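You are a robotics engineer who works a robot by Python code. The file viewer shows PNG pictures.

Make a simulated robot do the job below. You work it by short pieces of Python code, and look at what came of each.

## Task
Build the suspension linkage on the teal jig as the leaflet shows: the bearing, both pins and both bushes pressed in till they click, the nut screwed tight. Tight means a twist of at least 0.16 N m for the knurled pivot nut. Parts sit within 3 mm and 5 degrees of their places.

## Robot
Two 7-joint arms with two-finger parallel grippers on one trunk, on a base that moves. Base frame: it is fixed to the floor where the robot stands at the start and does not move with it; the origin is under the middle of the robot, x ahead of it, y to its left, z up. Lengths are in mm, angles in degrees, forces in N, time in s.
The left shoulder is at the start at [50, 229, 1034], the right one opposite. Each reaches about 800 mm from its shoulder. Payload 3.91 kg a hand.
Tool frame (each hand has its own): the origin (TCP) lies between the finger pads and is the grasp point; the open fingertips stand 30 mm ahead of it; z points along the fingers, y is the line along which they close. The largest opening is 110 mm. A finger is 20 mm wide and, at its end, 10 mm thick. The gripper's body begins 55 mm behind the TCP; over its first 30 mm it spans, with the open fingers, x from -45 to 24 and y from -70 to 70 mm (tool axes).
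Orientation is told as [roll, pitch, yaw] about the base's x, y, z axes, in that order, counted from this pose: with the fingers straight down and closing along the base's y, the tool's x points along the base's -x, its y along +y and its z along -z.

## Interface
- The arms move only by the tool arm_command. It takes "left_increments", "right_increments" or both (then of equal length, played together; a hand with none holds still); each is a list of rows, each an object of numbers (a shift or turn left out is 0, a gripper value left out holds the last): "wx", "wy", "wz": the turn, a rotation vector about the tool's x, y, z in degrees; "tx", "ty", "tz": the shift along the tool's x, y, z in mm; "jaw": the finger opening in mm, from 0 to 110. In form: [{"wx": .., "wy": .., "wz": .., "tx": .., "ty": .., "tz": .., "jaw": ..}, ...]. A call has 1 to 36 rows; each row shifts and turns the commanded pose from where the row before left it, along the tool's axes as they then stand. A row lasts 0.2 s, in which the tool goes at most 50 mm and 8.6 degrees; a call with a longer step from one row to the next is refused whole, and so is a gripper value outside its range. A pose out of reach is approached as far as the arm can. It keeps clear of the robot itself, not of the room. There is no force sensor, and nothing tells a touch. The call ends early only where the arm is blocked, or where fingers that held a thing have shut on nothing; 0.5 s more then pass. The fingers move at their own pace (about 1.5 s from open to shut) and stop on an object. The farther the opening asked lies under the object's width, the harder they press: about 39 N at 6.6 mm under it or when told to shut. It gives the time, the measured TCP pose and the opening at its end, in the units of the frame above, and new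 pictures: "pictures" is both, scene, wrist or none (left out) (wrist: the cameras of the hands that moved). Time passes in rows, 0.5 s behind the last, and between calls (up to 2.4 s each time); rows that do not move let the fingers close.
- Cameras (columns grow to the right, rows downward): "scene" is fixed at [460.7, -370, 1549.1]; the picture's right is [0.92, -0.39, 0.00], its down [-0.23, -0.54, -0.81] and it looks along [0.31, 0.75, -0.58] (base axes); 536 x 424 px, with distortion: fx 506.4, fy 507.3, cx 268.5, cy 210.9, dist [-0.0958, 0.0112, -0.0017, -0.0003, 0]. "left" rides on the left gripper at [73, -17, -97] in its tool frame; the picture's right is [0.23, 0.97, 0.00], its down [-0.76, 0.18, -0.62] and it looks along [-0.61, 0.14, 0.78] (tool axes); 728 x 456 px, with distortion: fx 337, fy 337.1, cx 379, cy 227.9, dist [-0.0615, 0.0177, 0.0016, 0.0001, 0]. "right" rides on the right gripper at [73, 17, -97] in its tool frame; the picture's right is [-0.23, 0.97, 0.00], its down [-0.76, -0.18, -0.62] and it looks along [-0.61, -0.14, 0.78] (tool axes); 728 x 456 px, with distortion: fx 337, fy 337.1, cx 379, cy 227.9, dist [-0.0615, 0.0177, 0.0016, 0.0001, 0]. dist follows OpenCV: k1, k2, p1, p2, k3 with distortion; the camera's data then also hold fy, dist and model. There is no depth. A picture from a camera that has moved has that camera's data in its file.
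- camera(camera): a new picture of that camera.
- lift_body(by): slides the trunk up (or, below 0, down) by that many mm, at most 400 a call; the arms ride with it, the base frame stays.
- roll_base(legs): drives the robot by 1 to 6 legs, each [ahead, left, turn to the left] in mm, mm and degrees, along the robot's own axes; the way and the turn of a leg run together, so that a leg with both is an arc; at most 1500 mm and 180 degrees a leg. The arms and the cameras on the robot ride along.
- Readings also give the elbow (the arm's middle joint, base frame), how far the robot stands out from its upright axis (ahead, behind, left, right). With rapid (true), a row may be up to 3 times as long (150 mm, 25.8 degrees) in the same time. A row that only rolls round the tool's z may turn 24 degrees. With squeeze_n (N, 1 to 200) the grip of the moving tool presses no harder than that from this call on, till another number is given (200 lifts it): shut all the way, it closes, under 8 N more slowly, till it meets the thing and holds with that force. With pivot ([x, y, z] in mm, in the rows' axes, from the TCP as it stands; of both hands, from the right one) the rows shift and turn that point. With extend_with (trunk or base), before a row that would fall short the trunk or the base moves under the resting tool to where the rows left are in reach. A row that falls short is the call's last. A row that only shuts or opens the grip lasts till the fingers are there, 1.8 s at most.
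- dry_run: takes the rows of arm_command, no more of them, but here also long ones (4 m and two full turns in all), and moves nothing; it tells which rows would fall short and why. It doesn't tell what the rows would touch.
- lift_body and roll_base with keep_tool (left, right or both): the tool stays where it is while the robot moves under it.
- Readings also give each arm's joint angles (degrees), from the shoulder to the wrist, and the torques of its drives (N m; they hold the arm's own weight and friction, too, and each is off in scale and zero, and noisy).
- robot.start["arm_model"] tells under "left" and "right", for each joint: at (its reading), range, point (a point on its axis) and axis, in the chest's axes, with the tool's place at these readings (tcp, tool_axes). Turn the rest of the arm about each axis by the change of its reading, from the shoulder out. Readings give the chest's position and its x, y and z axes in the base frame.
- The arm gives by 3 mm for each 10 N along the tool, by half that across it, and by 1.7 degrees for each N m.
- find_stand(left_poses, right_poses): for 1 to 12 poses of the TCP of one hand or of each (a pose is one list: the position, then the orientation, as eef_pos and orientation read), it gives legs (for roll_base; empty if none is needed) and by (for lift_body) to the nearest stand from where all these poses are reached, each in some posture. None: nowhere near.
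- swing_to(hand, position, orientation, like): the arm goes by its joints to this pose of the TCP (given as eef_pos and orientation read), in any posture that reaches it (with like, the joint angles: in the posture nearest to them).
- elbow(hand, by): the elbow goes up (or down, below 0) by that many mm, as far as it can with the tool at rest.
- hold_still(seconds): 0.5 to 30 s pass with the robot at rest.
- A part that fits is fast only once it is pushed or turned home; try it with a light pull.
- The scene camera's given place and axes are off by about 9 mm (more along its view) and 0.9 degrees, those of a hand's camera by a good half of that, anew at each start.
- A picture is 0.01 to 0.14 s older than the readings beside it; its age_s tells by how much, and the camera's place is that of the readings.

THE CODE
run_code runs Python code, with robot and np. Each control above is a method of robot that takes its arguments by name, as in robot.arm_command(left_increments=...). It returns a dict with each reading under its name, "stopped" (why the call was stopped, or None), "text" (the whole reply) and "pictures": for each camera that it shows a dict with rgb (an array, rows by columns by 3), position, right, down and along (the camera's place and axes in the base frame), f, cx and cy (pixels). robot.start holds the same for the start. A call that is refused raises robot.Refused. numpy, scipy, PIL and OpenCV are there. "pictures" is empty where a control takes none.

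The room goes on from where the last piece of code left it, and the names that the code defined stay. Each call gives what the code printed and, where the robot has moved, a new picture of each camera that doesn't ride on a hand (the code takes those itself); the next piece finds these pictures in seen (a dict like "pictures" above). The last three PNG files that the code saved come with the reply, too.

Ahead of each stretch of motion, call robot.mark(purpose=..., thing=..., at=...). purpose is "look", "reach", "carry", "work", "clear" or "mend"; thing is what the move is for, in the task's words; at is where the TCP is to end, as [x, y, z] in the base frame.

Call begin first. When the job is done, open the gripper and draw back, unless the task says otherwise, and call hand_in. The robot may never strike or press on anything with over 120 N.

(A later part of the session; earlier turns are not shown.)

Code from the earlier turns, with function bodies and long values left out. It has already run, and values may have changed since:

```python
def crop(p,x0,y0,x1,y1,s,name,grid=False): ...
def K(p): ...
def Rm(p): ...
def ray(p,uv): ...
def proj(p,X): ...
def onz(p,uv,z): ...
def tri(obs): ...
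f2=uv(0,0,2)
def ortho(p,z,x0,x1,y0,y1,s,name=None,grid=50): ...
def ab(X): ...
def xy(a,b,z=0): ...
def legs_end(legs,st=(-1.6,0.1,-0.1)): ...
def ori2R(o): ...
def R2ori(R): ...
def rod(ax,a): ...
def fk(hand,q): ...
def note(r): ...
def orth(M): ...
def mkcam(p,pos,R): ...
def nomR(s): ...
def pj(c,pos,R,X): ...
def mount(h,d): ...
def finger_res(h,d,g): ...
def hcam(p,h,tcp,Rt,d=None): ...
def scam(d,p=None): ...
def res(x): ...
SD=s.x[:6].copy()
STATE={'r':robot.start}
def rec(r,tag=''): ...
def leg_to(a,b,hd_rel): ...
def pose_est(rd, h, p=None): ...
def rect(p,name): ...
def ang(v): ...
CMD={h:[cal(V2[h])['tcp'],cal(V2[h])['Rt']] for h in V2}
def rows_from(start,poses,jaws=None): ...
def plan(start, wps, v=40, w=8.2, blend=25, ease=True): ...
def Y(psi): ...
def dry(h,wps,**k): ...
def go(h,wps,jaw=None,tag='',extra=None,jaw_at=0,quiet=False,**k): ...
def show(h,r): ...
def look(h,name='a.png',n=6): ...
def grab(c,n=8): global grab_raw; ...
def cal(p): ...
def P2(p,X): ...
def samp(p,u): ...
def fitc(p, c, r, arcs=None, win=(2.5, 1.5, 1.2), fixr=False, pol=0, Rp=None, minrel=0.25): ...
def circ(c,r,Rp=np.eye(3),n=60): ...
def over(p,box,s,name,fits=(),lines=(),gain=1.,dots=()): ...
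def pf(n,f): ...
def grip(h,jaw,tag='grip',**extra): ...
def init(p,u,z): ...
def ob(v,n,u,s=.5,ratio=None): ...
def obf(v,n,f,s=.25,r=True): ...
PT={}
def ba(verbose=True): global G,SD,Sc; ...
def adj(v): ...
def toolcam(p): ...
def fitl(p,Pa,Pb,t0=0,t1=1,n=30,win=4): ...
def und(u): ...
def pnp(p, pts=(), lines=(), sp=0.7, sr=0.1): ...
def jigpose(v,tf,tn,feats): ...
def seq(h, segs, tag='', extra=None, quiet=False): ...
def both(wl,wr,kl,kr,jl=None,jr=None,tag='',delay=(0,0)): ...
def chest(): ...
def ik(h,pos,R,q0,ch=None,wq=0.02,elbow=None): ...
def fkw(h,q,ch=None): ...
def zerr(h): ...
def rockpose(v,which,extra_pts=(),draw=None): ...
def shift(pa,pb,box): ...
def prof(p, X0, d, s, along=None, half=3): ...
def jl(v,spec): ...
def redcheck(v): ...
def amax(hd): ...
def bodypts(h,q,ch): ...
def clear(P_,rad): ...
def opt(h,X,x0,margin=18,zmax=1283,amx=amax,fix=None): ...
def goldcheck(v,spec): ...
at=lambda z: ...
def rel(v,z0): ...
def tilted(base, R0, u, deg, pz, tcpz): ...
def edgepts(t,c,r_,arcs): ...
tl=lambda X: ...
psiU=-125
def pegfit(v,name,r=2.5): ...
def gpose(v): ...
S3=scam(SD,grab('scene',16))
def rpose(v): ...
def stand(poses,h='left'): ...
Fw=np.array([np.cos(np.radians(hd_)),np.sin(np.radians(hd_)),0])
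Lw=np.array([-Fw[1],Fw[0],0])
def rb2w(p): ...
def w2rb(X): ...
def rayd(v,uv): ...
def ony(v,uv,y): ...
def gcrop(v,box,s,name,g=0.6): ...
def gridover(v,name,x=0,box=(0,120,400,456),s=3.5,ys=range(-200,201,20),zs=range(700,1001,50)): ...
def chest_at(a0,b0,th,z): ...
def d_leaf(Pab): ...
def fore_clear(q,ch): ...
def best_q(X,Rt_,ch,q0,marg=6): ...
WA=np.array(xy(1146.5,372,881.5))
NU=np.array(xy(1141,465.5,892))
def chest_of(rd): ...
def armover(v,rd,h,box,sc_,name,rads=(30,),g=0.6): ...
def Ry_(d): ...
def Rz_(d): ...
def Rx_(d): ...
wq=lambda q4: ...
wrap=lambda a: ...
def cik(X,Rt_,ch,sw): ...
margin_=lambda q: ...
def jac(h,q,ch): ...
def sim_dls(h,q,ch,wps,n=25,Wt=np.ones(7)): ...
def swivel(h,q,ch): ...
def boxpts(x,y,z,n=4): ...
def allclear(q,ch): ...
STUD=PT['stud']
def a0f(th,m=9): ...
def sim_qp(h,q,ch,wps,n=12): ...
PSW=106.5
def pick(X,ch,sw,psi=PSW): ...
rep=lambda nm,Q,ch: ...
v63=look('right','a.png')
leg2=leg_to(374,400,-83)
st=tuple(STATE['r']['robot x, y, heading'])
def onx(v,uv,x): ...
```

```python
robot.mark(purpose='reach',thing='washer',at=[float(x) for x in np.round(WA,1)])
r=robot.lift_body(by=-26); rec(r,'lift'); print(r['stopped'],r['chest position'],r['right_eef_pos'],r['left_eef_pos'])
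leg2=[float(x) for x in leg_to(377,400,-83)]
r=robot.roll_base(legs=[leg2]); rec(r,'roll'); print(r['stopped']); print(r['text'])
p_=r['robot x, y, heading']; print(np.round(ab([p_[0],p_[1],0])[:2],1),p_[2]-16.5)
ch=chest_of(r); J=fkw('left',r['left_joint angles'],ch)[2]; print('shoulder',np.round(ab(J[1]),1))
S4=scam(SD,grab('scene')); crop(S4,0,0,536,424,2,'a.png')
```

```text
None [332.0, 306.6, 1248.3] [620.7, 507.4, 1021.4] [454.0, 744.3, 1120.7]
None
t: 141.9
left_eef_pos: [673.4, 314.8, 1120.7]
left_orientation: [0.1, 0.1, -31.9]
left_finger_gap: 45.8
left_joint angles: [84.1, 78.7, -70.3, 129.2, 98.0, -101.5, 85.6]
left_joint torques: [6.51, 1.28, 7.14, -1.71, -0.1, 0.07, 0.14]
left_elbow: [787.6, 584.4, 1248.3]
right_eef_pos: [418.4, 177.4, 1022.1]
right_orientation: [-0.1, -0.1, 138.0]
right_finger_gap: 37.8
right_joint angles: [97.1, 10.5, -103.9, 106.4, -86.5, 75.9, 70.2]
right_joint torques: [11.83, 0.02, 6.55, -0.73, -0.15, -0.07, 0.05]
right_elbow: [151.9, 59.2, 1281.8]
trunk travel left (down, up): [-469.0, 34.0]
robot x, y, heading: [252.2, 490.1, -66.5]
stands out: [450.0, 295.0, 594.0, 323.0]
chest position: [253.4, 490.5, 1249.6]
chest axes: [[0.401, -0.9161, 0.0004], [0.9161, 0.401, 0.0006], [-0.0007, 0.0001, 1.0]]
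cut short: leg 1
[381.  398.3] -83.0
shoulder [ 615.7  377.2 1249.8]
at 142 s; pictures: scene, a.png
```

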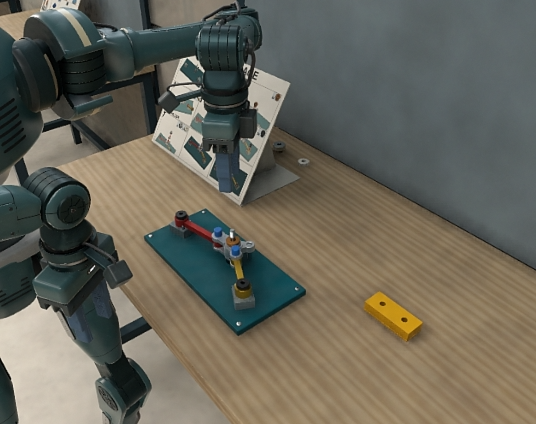

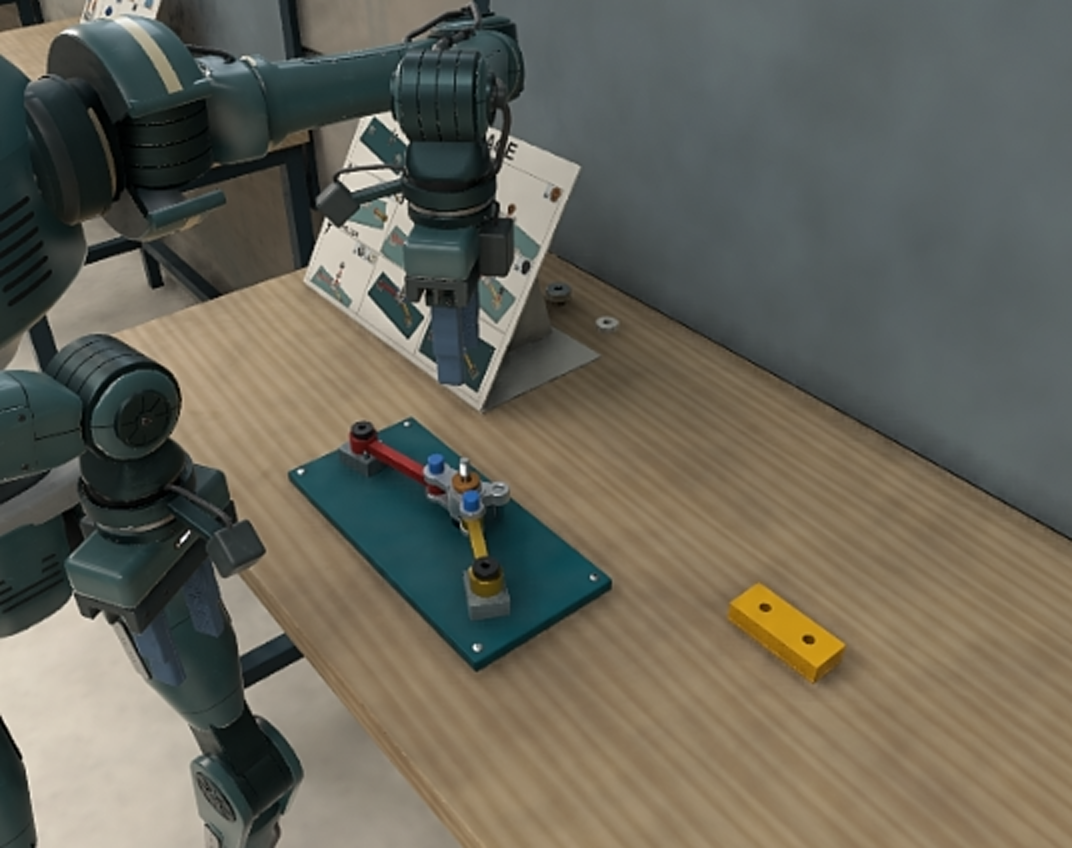

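```python
print({k:v for k,v in r.items() if k in ('cut short','stopped')})
def ride(cmd,old,new,dz):
    Rz2=Rz_(new[2]-old[2]); return [Rz2@(cmd[0]-[old[0],old[1],0])+[new[0],new[1],dz],Rz2@cmd[1]]
CMD_OLD={h:[CMD[h][0].copy(),CMD[h][1].copy()] for h in CMD}
for h in ('left','right'):
    c_=ride(CMD_OLD[h],(326.5,306.3,30.5),r['robot x, y, heading'],-26)
    print(h,np.round(c_[0],1),np.round(R2ori(c_[1]),2),r[h+'_eef_pos'],r[h+'_orientation']); CMD[h]=c_
vl=look('left','a.png')
ch=chest_of(r); q0_=np.array(r['left_joint angles'])
Q=sim_qp('left',q0_,ch,[(xy(950,245,1180),Y(40)),(xy(1140,372,1180),Y(PSW))]); rep('rows to hover',Q,ch)
wps=[(xy(950,245,1180),Y(40)),(xy(1140,372,1180),Y(PSW))]
dry('left',wps)
gcrop(S4,(140,0,290,200),5,'b.png',0.7)
```

```text
{'stopped': None, 'cut short': 'leg 1'}
left [ 672.   309.1 1119. ] [  0.   0. -32.] [673.4, 314.8, 1120.7] [0.1, 0.1, -31.9]
right [ 415.6  174.  1019. ] [  0.   0. 138.] [418.4, 177.4, 1022.1] [-0.1, -0.1, 138.0]
view 66 [(array([1.43, 5.71, 1.7 ]), array([0.14, 0.03, 0.1 ])), (array([0.52, 5.48, 1.87]), array([ 0.01, -0.04,  0.13])), (array([0.96, 4.74, 1.24]), array([ 0.06, -0.13,  0.11]))]
rows to hover [  80  113  -62   64   85 -108  124] minclear [173.  37. 145.  17. 126. 241.] sw 104 marg 5
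18 every row is in reach
at 142 s; pictures: scene, a.png, b.png
```

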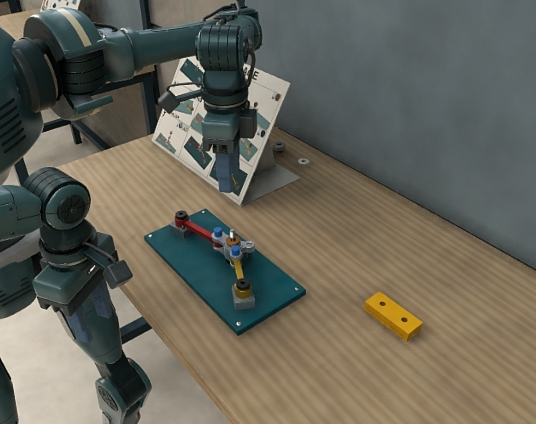

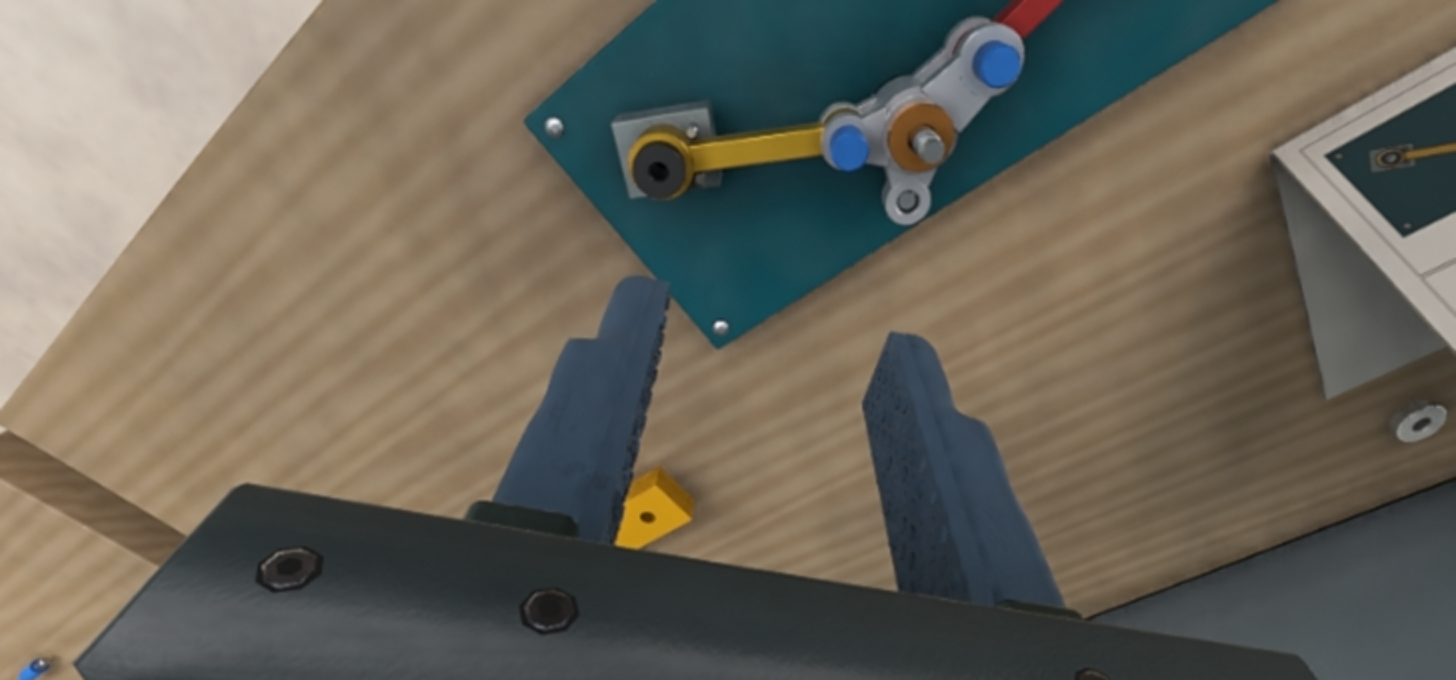

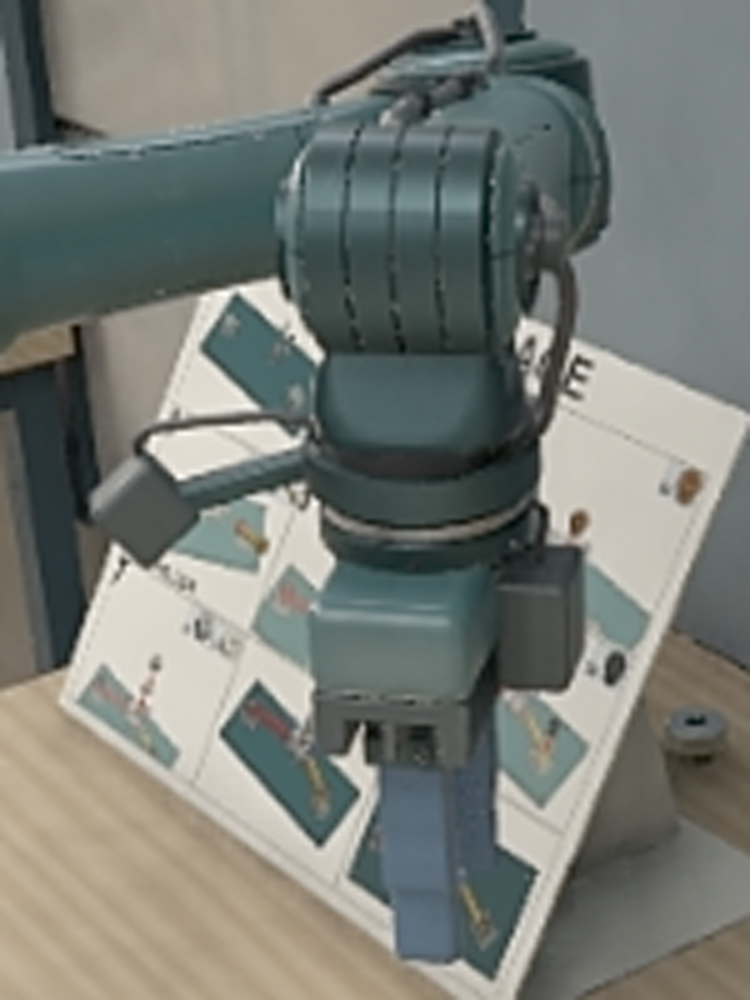

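```python
LLs,_=jl(vl,[('cNR','cFR',0.1,0.55),('cFR','cFL',0.05,0.25),('cFR','cFL',0.5,0.8),('cNR','cNL',0.03,0.16)])
ql=pnp(vl,[(PT['scrNR'],f2(554,127),1),(PT['scrFR'],f2(721,328),1),(PT['stud'],f2(931,148),1),(PT['post'],f2(907,201),1)],LLs,sp=3,sr=0.15)
print('true tcp',np.round(ql['tcp'],1))
print('washer',np.round(ab(onz(ql,f2(1421,424),856)),1), 'plate corner',np.round(ab(onz(ql,f2(1327,398),853)),1),'wall',[np.round(ab(onz(ql,f2(*u),850)),1) for u in ((1100,611),(1450,479))])
print('tri washer',np.round(ab(tri([(ql,f2(1421,424)),(S3,(220+668/8-.5,110+408/8-.5))])[0]),1))
```

```text
pnp d [-0.15  0.5  -0.67  0.01  0.07 -0.05] sd [0.75 0.73 0.98 0.14 0.15 0.12] res [-0.5 -0.2 -0.2 -0.1  0.8  2.  -0.1 -0.2  0.3  0.2  0.1  0.5  0.   0.3
 -0.  -0. ] true-cmd [0.82 5.81 0.94] [0.07 0.02 0.06]
true tcp [ 672.8  314.9 1119.9]
washer [1146.4  371.4  856. ] plate corner [1087.8  320.3  853. ] wall [array([1224.5,  122.8,  850. ]), array([1226.7,  390.6,  850. ])]
tri washer [1145.2  370.8  857.3]
at 142 s; pictures: none, as the robot has not moved
```

```python
CMD['left'][0]=np.array([672.9,314.2,1119.9]); CMD['right'][0]=np.array([417.5,178.5,1019.8])
robot.mark(purpose='reach',thing='washer',at=[float(x) for x in np.round(WA,1)])
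wps=[(xy(950,245,1178),Y(40)),(xy(1138,371,1170),Y(PSW))]
r=go('left',wps,v=40,blend=40)
ch=chest_of(r); qh=pick(xy(1138,371,1170),ch,17); zt=fkw('left',qh,ch)[2][3][2]; print(np.round(qh),zt,r['left_elbow'])
v64=look('left','a.png')
```

```text
t=146.1 cmd [ 985.8  678.9 1170. ] [  0.    0.  106.5] meas-cmd [-1.1  1.   0.9] [0.0, 0.0, 106.6] gap 45.8 
   q [61.6, 118.3, -62.4, 65.6, 101.1, -97.4, 124.2] tq [-0.81, 9.1, 7.49, -1.9, -0.13, 0.08, 0.13] elbow [699.3, 752.1, 1317.2] chest [254.3, 490.4, 1248.1] ["left joints allow a turn about the tool's z of: [290.0, -50.0]"]
[  5. 133. -74.  66. 162. -70. 101.] 1444.8560995684456 [699.3, 752.1, 1317.2]
view 67 [(array([-1.07,  0.97,  0.9 ]), array([0. , 0. , 0.1])), (array([0.14, 1.84, 0.29]), array([-0.  ,  0.15,  0.18])), (array([-0.73,  3.39,  1.4 ]), array([-0.01,  0.17,  0.13]))]
at 146 s; pictures: scene, a.png
```

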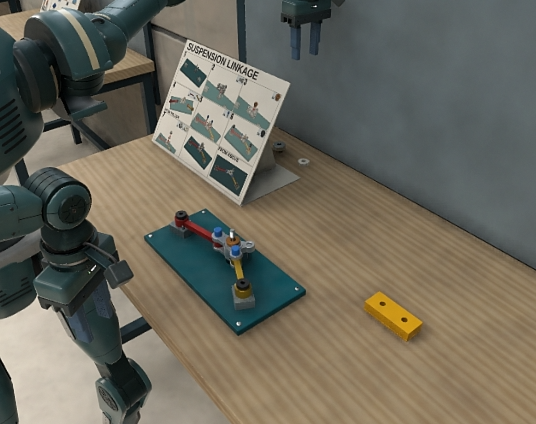

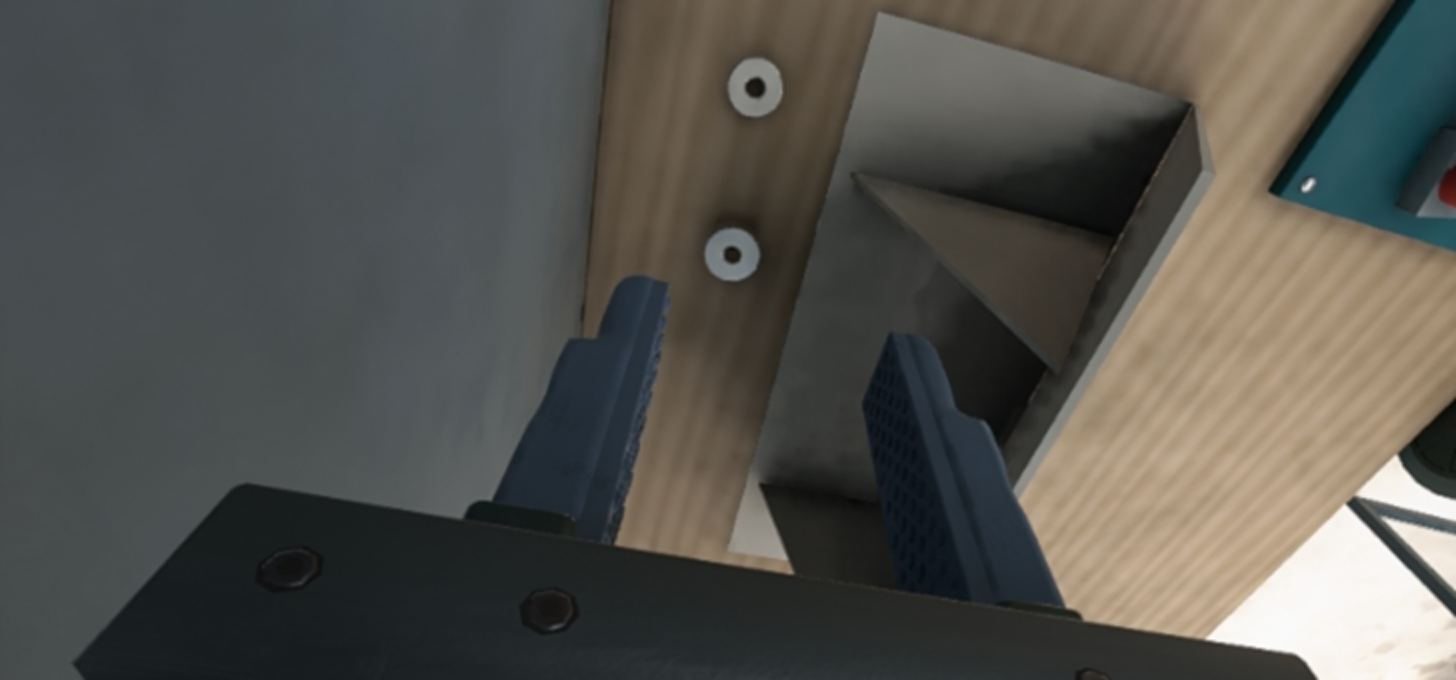

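```python
S5=scam(SD,grab('scene',16))
fw=fitc(v64,xy(1146,371.4,856.5),15); pf('washer',fw); print(np.round(ab(fw['c']),1))
fwh=fitc(v64,fw['c'],5.5); pf('washer hole',fwh)
fn=fitc(v64,xy(1141,465,869),17); pf('nut',fn); print(np.round(ab(fn['c']),1))
fnh=fitc(v64,fn['c'],5.5); pf('nut hole',fnh)
uw=np.array(proj(v64,fw['c'])).ravel(); un=np.array(proj(v64,fn['c'])).ravel()
print('tri washer',np.round(ab(tri([(ql,f2(1421,424)),(v64,uw),(S3,(220+668/8-.5,110+408/8-.5))])[0]),1))
print('tri nut',np.round(ab(tri([(v64,un),(S3,(220+474/8-.5,110+273/8-.5))])[0]),1))
print('wall',[np.round(ab(onz(v64,f2(*u),850)),1) for u in ((610,10),(597,170),(583,320))])
gcrop(v64,(570,35,630,125),10,'a.png',0.8); gcrop(S5,(275,70,305,100),24,'b.png',1)
for z in (1110,1114,1118): print(z,np.round(ab(onz(v64,f2(1214,177),z)),1),np.round(ab(onz(v64,f2(1202,171),z-2)),1),np.round(ab(onz(v64,f2(1022,496),z)),1),np.round(ab(onz(v64,f2(1015,487),z-2)),1))
```

```text
washer [992.07, 681.95, 856.5] r 15.01 n 90/90 rms 0.20
[1144.9  372.1  856.5]
washer hole [992.13, 681.8, 856.5] r 5.34 n 90/90 rms 0.18
nut [959.01, 769.11, 869.0] r 16.96 n 90/90 rms 0.17
[1138.   465.1  869. ]
nut hole [958.91, 769.06, 869.0] r 5.48 n 90/90 rms 0.14
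tri washer [1145.3  371.3  857.2]
tri nut [1138.5  463.3  872. ]
wall [array([1228.9,  353.4,  850. ]), array([1227.7,  438.6,  850. ]), array([1228.1,  542. ,  850. ])]
1110 [1044.4  321.5 1110. ] [1046.7  321.3 1108. ] [1042.5  423.7 1110. ] [1045.1  422.2 1108. ]
1114 [1047.3  321.  1114. ] [1049.4  320.8 1112. ] [1045.3  420.7 1114. ] [1047.8  419.2 1112. ]
1118 [1050.1  320.6 1118. ] [1052.1  320.3 1116. ] [1048.2  417.6 1118. ] [1050.6  416.3 1116. ]
at 146 s; pictures: a.png, b.png
```

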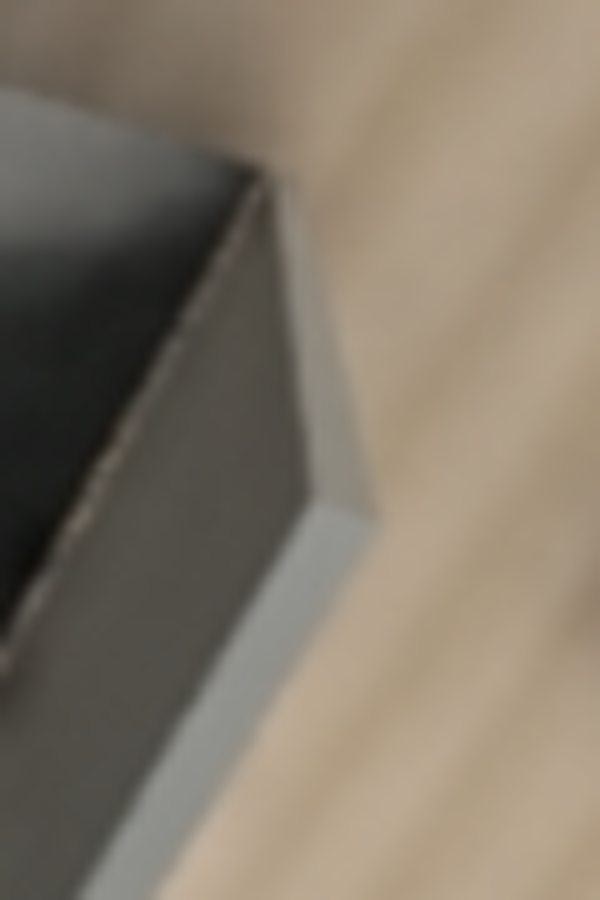

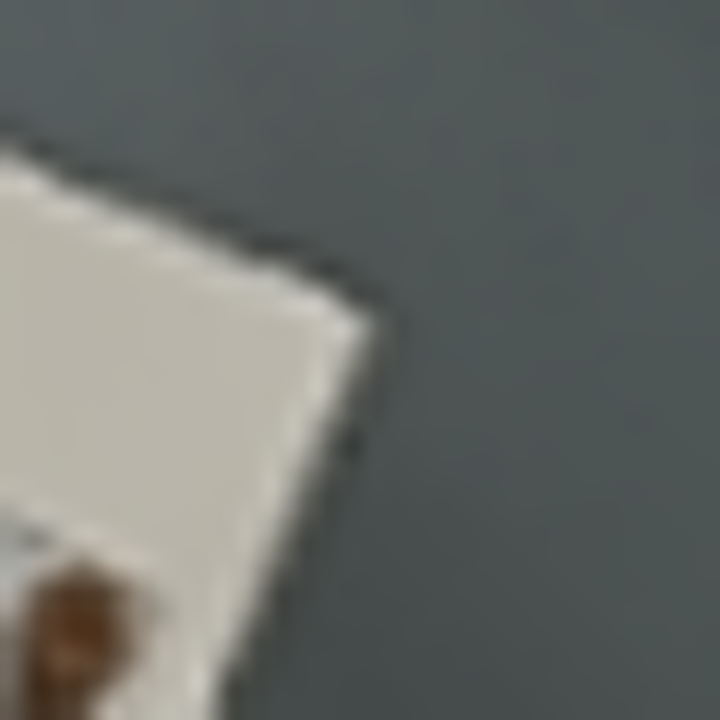

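```python
print('tri corner',np.round(ab(tri([(v64,(570+378/10-.5,35+520/10-.5)),(S5,(275+375/24-.5,70+315/24-.5))])[0]),1))
LFT=np.array([1048.5,1112.8]); WALL=1228.
r=robot.elbow(hand='left',by=129); rec(r,'elbow'); show('left',r)
ch=chest_of(r); q0_=np.array(r['left_joint angles']); print('sw',swivel('left',q0_,ch), r['stopped'])
WA=np.array(xy(1145,371.6,882))
Q=sim_qp('left',q0_,ch,[(xy(1139,371,990),Y(PSW)),(WA,Y(PSW))]); rep('down',Q,ch)
dry('left',[(xy(1139,371,990),Y(PSW)),(WA,Y(PSW))])
```

```text
tri corner [1048.4  319.8 1114.7]
t=148.1 cmd [ 985.8  678.9 1170. ] [  0.    0.  106.5] meas-cmd [-1.3  1.3  1.2] [-0.1, 0.0, 106.5] gap 45.8 
   q [10.0, 131.8, -72.1, 65.9, 155.6, -71.2, 104.0] tq [1.42, 16.06, 3.33, -6.85, -0.14, -0.04, 0.17] elbow [694.3, 660.1, 1438.3] chest [252.7, 489.9, 1250.5] []
sw 23.563264481540703 None
down [  9  97 -80  55 153 -46 103] minclear [ 8. 20. 49. 13. 52.  2.] sw 20 marg 8
9 every row is in reach
at 148 s; pictures: scene
```

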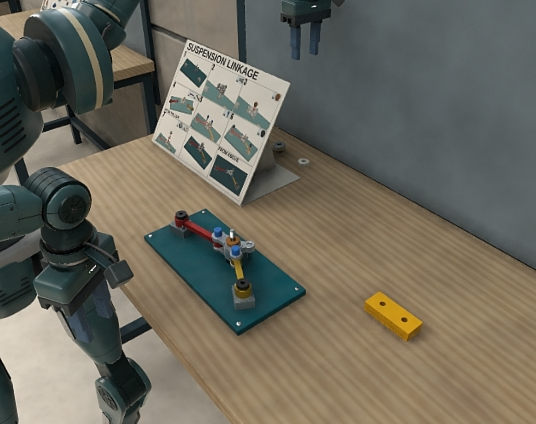

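```python
r=go('left',[(xy(1139,370.5,1000),Y(PSW)),(xy(1144.5,370.5,920),Y(PSW))],v=35,blend=30)
ch=chest_of(r); q0_=np.array(r['left_joint angles']); print('sw',swivel('left',q0_,ch),np.round(allclear(q0_,ch)))
Q=sim_qp('left',q0_,ch,[(WA,Y(PSW))]); rep('down',Q,ch)
v65=look('left','a.png'); S6=scam(SD,grab('scene'))
armover(S6,r,'left',(170,0,360,180),5,'b.png')
```

```text
t=150.5 cmd [992.1 680.3 920. ] [  0.    0.  106.5] meas-cmd [-1.3  2.5  0.1] [0.0, 0.0, 106.6] gap 45.8 
   q [28.0, 103.4, -90.7, 61.0, 142.5, -49.0, 109.4] tq [0.54, 16.82, 3.68, -4.99, -0.15, 0.06, 0.16] elbow [754.6, 681.8, 1295.4] chest [254.1, 490.2, 1249.9] ["left joints allow a turn about the tool's z of: [290.0, -70.0]"]
sw 28.31894489232224 [32. 58. 54. 14. 81. 41.]
down [ 28  97 -95  56 147 -46 107] minclear [ 7. 58. 54. 13. 50.  2.] sw 25 marg 17
view 68 [(array([-1.34,  2.5 ,  0.1 ]), array([0. , 0. , 0.1])), (array([-1.15,  2.19,  0.81]), array([-0.  ,  0.07,  0.03])), (array([-2.25,  1.6 ,  0.19]), array([-0.08,  0.13, -0.03]))]
b.png normal vs hand side 1.0 q6 -49.0 view angle 68
at 151 s; pictures: scene, a.png, b.png
```

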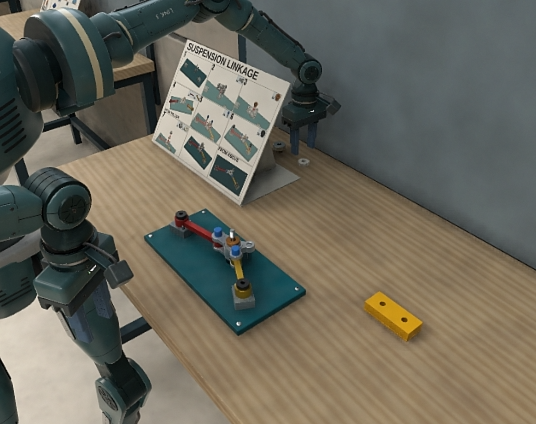

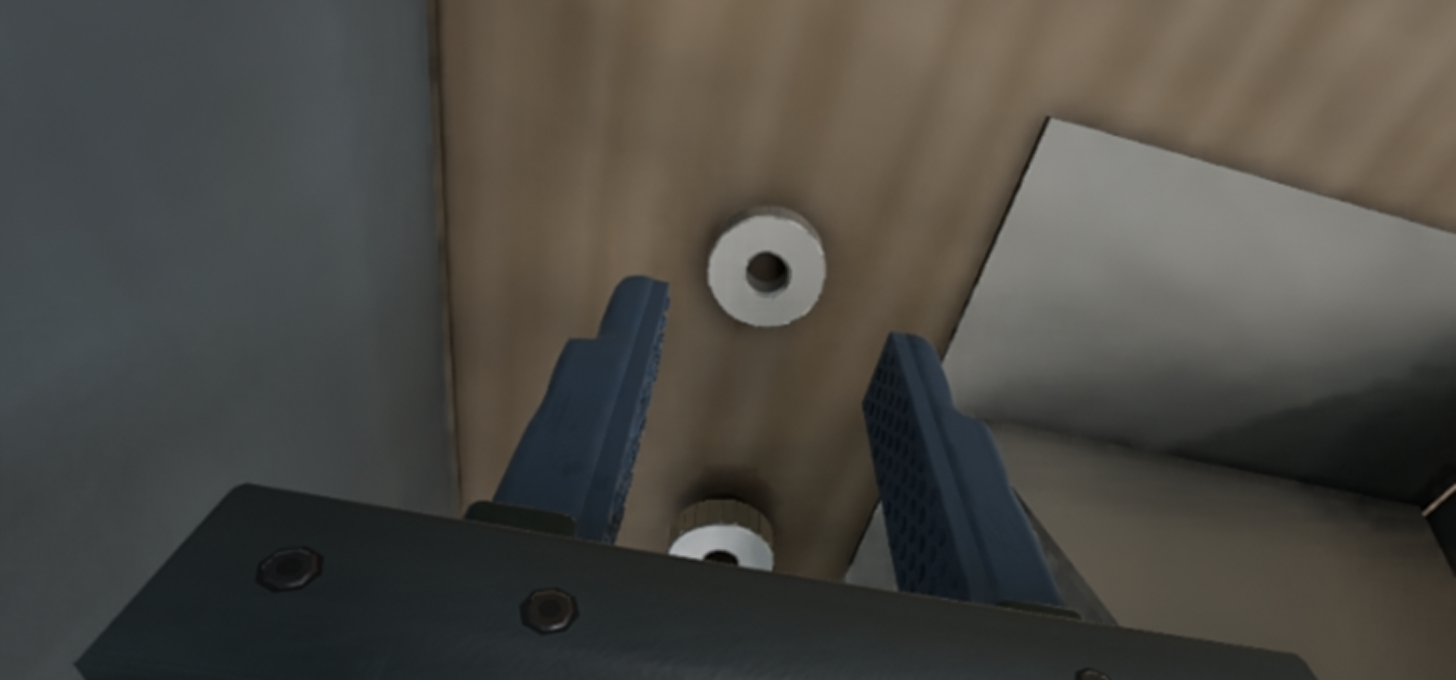

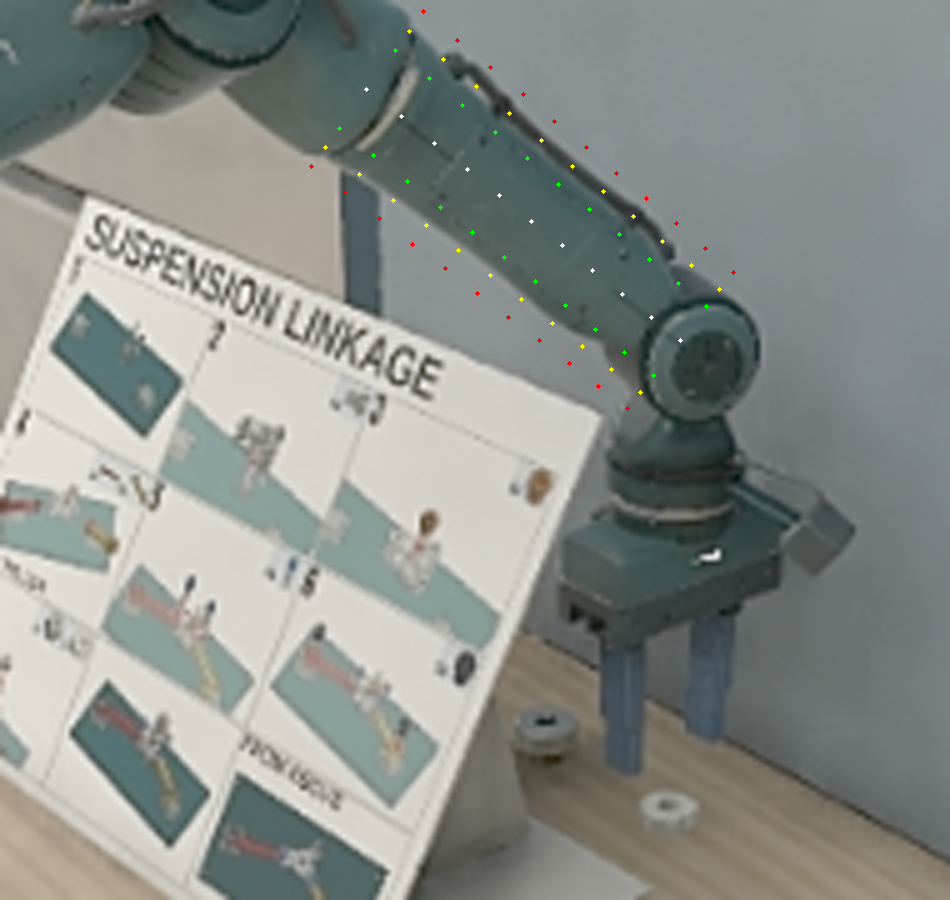

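```python
for zz in (856,857.5,859):
    fw=fitc(v65,xy(1145,371.5,zz),15); fwh=fitc(v65,fw['c'],5.5); print(zz,np.round(ab(fw['c']),2),round(fw['r'],2),np.round(ab(fwh['c']),2),round(fwh['r'],2),'| v64',round(fitc(v64,fw['c'],15)['r'],2))
u65=np.array(proj(v65,fwh['c'])).ravel()
X=tri([(ql,f2(1421,424)),(v64,uw),(v65,u65),(S3,(220+668/8-.5,110+408/8-.5))])[0]; print(np.round(ab(X),2),np.round(X,2))
fw=fitc(v65,X,15)
over(v65,(345,95,425,175),10,'a.png',fits=[fw],lines=[circ(np.r_[fw['c'][:2],850],15)],gain=1.5)
print('tcp',np.round(ab(v65['tcp']),2))
gcrop(v65,(325,235,400,295),12,'b.png')
```

```text
856 [1144.9  371.5  856. ] 15.02 [1145.   371.2  856. ] 5.49 | v64 15.03
857.5 [1145.   370.9  857.5] 14.89 [1145.1  370.6  857.5] 5.44 | v64 14.97
859 [1145.2  370.2  859. ] 14.75 [1145.3  370.   859. ] 5.39 | v64 14.92
[1145.2  371.1  857.2] [992.6 681.1 857.2]
tcp [1143.6  373.   920.4]
at 151 s; pictures: a.png, b.png
```

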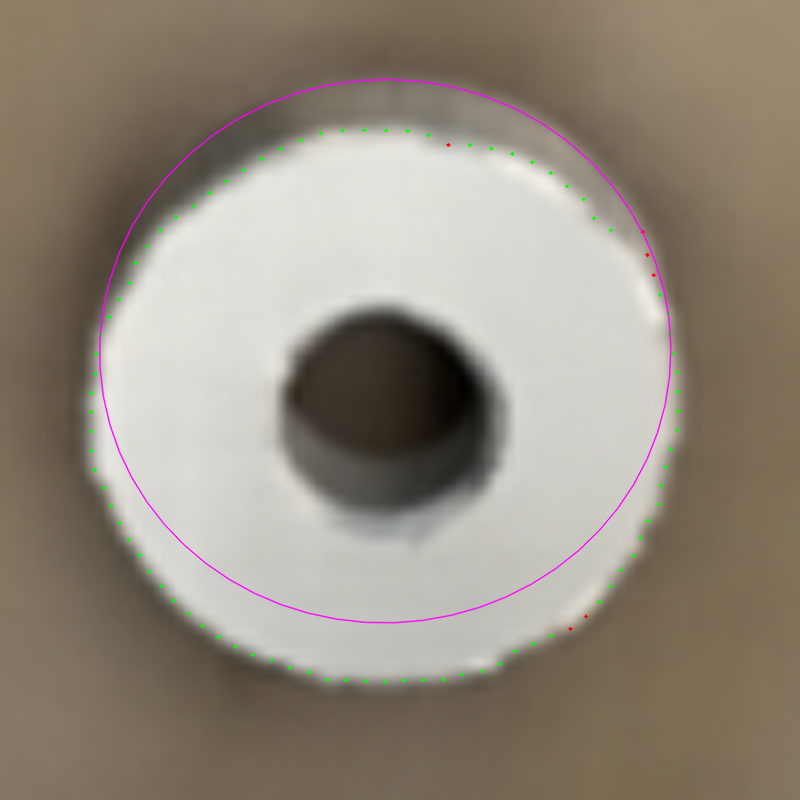

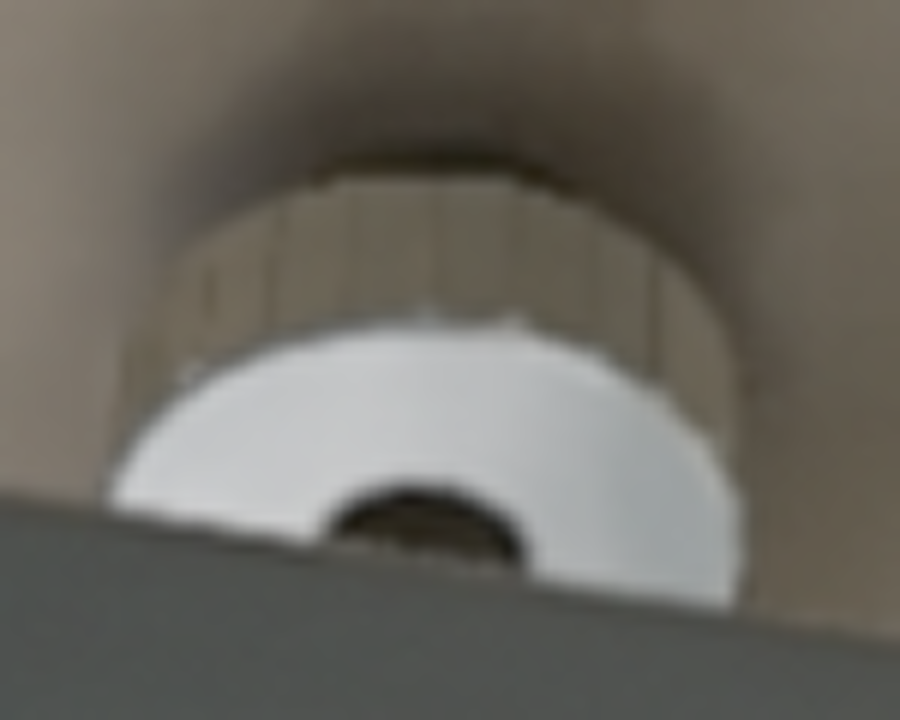

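```python
r=seq('left',[('m',[(xy(1145.7,369.1,881.6),Y(PSW))],dict(v=12)),('w',1),('j',0)])
ch=chest_of(r); q0_=np.array(r['left_joint angles']); print('sw',swivel('left',q0_,ch),np.round(allclear(q0_,ch)))
v66=look('left','a.png'); print(np.round(ab(v66['tcp']),2))
zt=v66['tcp'][2]-857.1
t66=toolcam(v66); pf('hole in tool',fitc(t66,np.array([0,0,zt]),5.5)); pf('rim in tool',fitc(t66,np.array([0,0,zt]),15,arcs=[(-50,50),(130,230)]))
for psi_ in (65,75,85,-65):
    wps=[(xy(1139,369.5,1000),Y(PSW)),(xy(1138,340,1168),Y(PSW)),(xy(1020,250,1160),Y(PSW+(psi_-PSW)*.4)),(np.r_[STUD[:2],985],Y(psi_)),(np.r_[STUD[:2],945],Y(psi_))]
    print(psi_,end=' '); dry('left',wps)
    Q=sim_qp('left',q0_,ch,wps); rep('  sim',Q,ch)
```

```text
t=152.6 cmd [993.7 679.3 881.6] [  0.    0.  106.5] meas-cmd [0.3 2.6 1.3] [0.0, 0.0, 106.6] gap 27.6 
   q [28.1, 97.2, -94.7, 55.1, 147.0, -46.9, 106.2] tq [1.44, 16.3, 2.79, -5.64, -0.06, -0.01, 0.09] elbow [765.1, 669.2, 1264.4] chest [254.1, 490.2, 1249.9] ["left joints allow a turn about the tool's z of: [280.0, -70.0]"]
sw 24.77043717361444 [ 8. 79. 64. 11. 49.  3.]
view 69 [(array([0.31, 2.6 , 1.3 ]), array([0. , 0. , 0.1])), (array([0.1 , 3.6 , 1.37]), array([-0.02,  0.04,  0.09])), (array([-1.45,  3.6 ,  1.18]), array([-0.02,  0.16, -0.03]))]
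[1146.3  372.3  882.9]
hole in tool [1.22, 0.13, 25.78] r 5.44 n 82/90 rms 0.09
rim in tool [1.09, 0.16, 25.78] r 15.12 n 44/50 rms 0.09
65 21 left hand would fall short: row 20, 21 (row 20: joint 2, 7 at its end (1 is at the shoulder); short by 13.0 mm and 1.0 degrees; another posture of the arm reaches the last pose; with extend_with the robot looks for a place from which the rows are in reach)
  sim [-39 147 -18 129 104 -12 172] minclear [ 8. 20. 49. 11. 49.  3.] sw 13 marg 0
75 21 left hand would fall short: row 20, 21 (row 20: joint 2, 7 at its end (1 is at the shoulder); short by 33.0 mm and 1.0 degrees; another posture of the arm reaches the last pose; with extend_with the robot looks for a place from which the rows are in reach)
  sim [-38 147 -19 128 113 -12 172] minclear [ 8. 20. 49. 11. 49.  3.] sw 12 marg 0
85 21 left hand would fall short: row 19, 20 (row 19: joint 2, 7 at its end (1 is at the shoulder); short by 12.0 mm and 1.0 degrees; another posture of the arm reaches the last pose; with extend_with the robot looks for a place from which the rows are in reach)
  sim [-39 147 -21 127 121 -11 172] minclear [ 8. 20. 49. 11. 49.  3.] sw 11 marg 0
-65 31 every row is in reach
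  sim [ 13  90 -40 132  72 -70  46] minclear [ 8. 20. 49. 11. 49.  3.] sw 77 marg 9
at 153 s; pictures: scene, a.png
```

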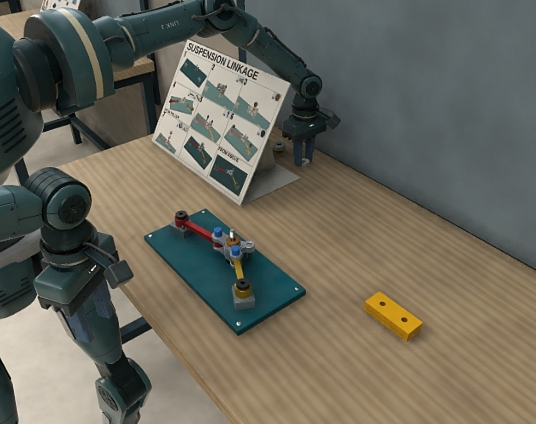

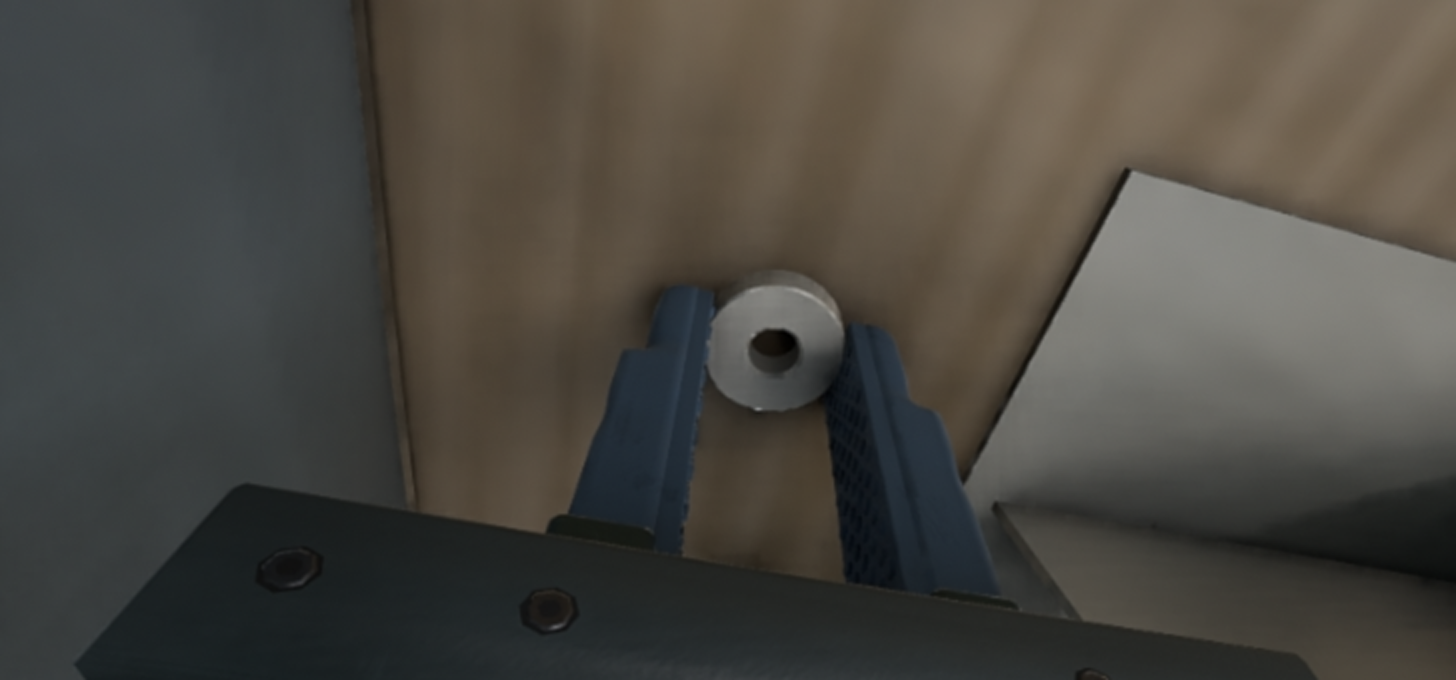

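```python
PSS=-73.5; IHW=np.array([1.15,0.15,25.8])
OFFL=np.array([-0.6,2.5,0.6])
Tst=np.r_[STUD[:2],0]-Y(PSS)@np.r_[IHW[:2],0]-np.r_[OFFL[:2],0]
wps=[(xy(1143,369,915),Y(PSW)),(xy(1140,335,975),Y(PSW)),(xy(1134,245,1020),Y(PSW-3)),(xy(980,195,1025),Y(PSW-80)),(xy(820,170,1012),Y(PSW-155)),(Tst+[0,0,981],Y(PSS))]
Q=sim_qp('left',q0_,ch,wps); rep('sim',Q,ch); print(np.round(np.min([allclear(q,ch) for q in Q[12:]],0)))
d_=dry('left',wps,v=40,w=8.4)
if d_['text'].startswith('every') and np.min([allclear(q,ch) for q in Q[12:]])>11:
    robot.mark(purpose='carry',thing='washer',at=[float(Tst[0]),float(Tst[1]),946.0])
    r=go('left',wps,v=40,w=8.4)
    v67=look('left','a.png')
```

```text
sim [ 22  93 -42 134  78 -74  37] minclear [ 8. 20. 48. 11. 49.  3.] sw 79 marg 10
[27. 20. 48. 15. 77. 35.]
28 every row is in reach
t=158.6 cmd [691.6 373.5 981. ] [  0.    0.  -73.5] meas-cmd [-1.3  0.9  0. ] [0.2, 0.1, -73.5] gap 27.6 
   q [22.9, 92.7, -42.6, 134.0, 77.7, -74.5, 37.0] tq [4.07, 9.91, 6.47, 0.19, 0.02, 0.07, 0.09] elbow [774.1, 650.3, 1257.7] chest [254.2, 490.1, 1250.0] ["left joints allow a turn about the tool's z of: [210.0, -130.0]"]
view 70 [(array([-1.29,  0.88,  0.  ]), array([ 0.15, -0.16, -0.  ])), (array([ 0.12,  0.03, -0.05]), array([ 0.22, -0.23, -0.06])), (array([-1.13, -0.11, -1.43]), array([ 0.14, -0.22, -0.2 ]))]
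at 159 s; pictures: scene, a.png
```

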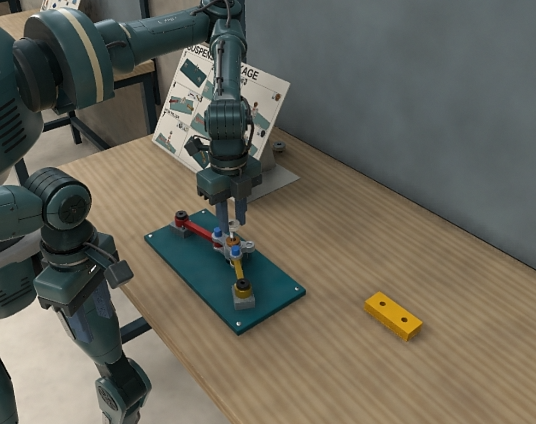

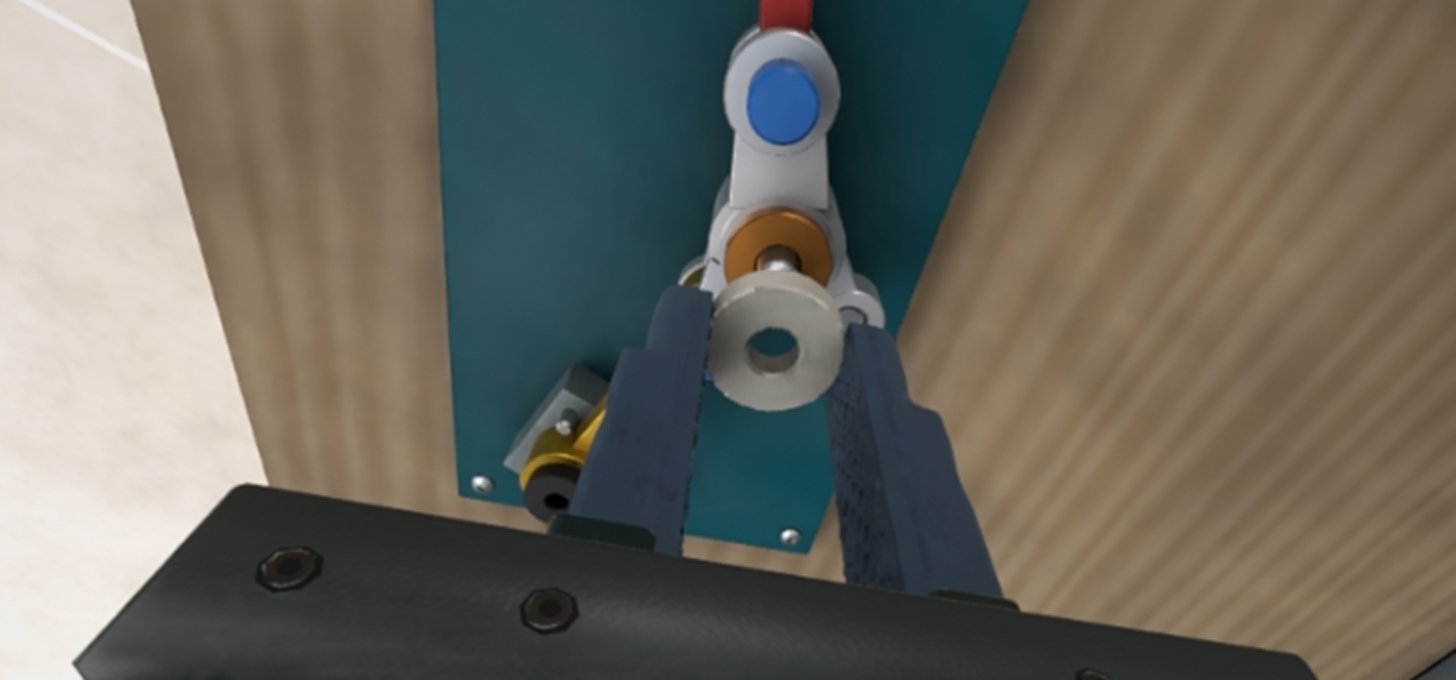

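```python
t67=toolcam(v67); pf('hole in tool',fitc(t67,IHW,5.5)); pf('rim in tool',fitc(t67,IHW,15,arcs=[(-50,50),(130,230)]))
def spose(v,pts):
    LLs,lf_=jl(v,[('cNR','cNL',0.04,0.3),('cNR','cNL',0.35,0.72),('cFR','cFL',0.42,0.7),('cFR','cFL',0.015,0.1),('cFR','cNR',0.03,0.28),('cNR','cFR',0.02,0.15)])
    return pnp(v,pts,LLs,sp=1.0)
q67=spose(v67,[(PT['scrNR'],f2(482,484),1),(PT['scrFR'],f2(790,537),1)])
print('tcp',np.round(q67['tcp'],2),'washer bottom',np.round(q67['tcp']+q67['Rt']@np.array([1.15,0.15,32.8]),2),'stud',STUD)
fb=fitc(q67,np.r_[STUD[:2],912.8],14,arcs=[(15,60),(150,200)]); pf('bearing',fb)
fbh=fitc(q67,np.r_[STUD[:2],912.8],6,arcs=[(30,180)]); pf('bearing hole',fbh)
fp=fitc(q67,np.array([671.3,410.5,922]),7.7); pf('pin b',fp)
over(q67,(350,95,430,165),11,'a.png',fits=[fb,fbh],lines=[circ(np.r_[STUD[:2],z],5) for z in (912.8,920,938.8)])
```

```text
hole in tool [1.35, -0.05, 25.8] r 5.54 n 71/90 rms 0.10
rim in tool [0.64, 0.0, 25.8] r 14.75 n 39/50 rms 0.10
pnp d [-0.03  0.25  0.27  0.02  0.01  0.04] sd [0.32 0.57 0.4  0.09 0.09 0.08] res [ 0.1  0.5  0.1 -0.  -0.4  0.   0.1  0.5 -0.1 -0.1 -0.2  0.  -0.3 -0.1
  0.   0.2] true-cmd [-0.8   0.52 -0.22] [ 0.19 -0.19 -0.05]
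tcp [690.8 374.  980.8] washer bottom [690.7 375.3 948. ] stud [690.8 377.2 938.8]
bearing [691.5, 377.12, 912.8] r 14.28 n 25/25 rms 0.15
bearing hole [691.6, 376.89, 912.8] r 6.31 n 38/38 rms 0.05
pin b [671.98, 412.12, 922.0] r 7.92 n 63/90 rms 0.06
at 159 s; pictures: a.png
```

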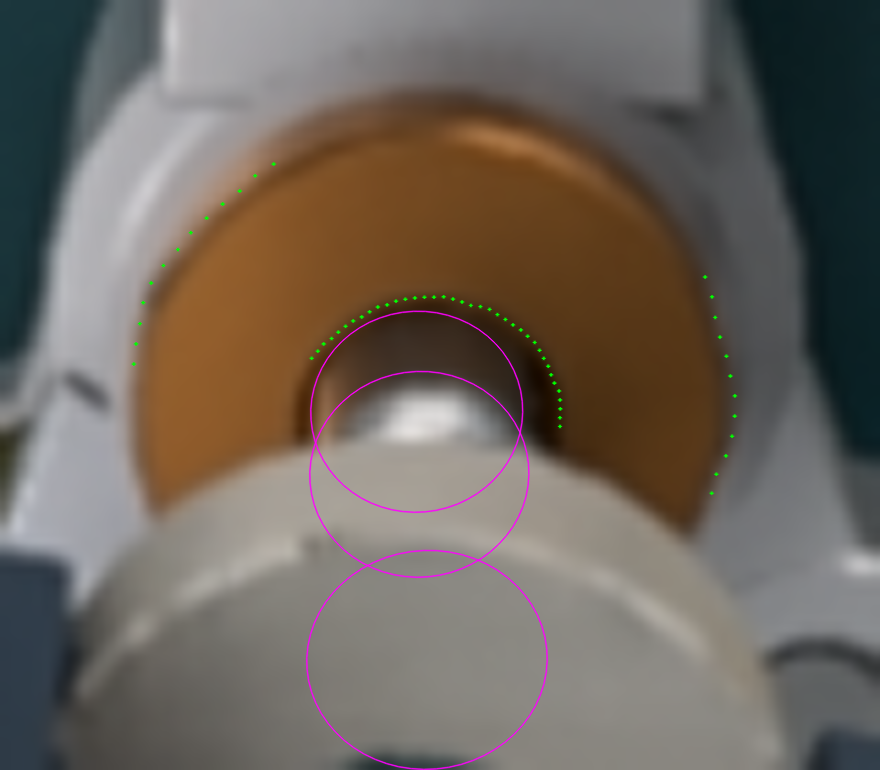

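```python
r=go('left',[([691.8,375.3,975],Y(PSS)),([691.8,375.3,966],Y(PSS))],v=5,blend=2)
ze=zerr('left'); print(ze)
v68=look('left','a.png'); crop(v68,340,120,440,220,8,'b.png')
pf('hole in tool',fitc(toolcam(v68),IHW,15,arcs=[(-50,50),(130,230)]))
```

```text
t=159.8 cmd [691.8 375.3 966. ] [  0.    0.  -73.5] meas-cmd [-0.2 -0.6 -0.2] [0.1, 0.1, -73.4] gap 27.6 
   q [21.3, 92.2, -44.2, 133.2, 75.4, -72.2, 37.2] tq [3.75, 10.69, 5.98, 0.02, -0.07, -0.15, 0.05] elbow [773.9, 644.9, 1250.2] chest [254.1, 490.1, 1250.0] ["left joints allow a turn about the tool's z of: [210.0, -130.0]"]
-0.04010657631158665
view 71 [(array([-0.2, -0.6, -0.2]), array([ 0.12, -0.07,  0.1 ])), (array([0.18, 0.6 , 0.12]), array([ 0.12, -0.03,  0.09])), (array([-0.  ,  0.33, -1.47]), array([ 0.18, -0.07,  0.05]))]
hole in tool [0.63, 0.05, 25.8] r 14.72 n 41/50 rms 0.10
at 160 s; pictures: scene, a.png, b.png
```

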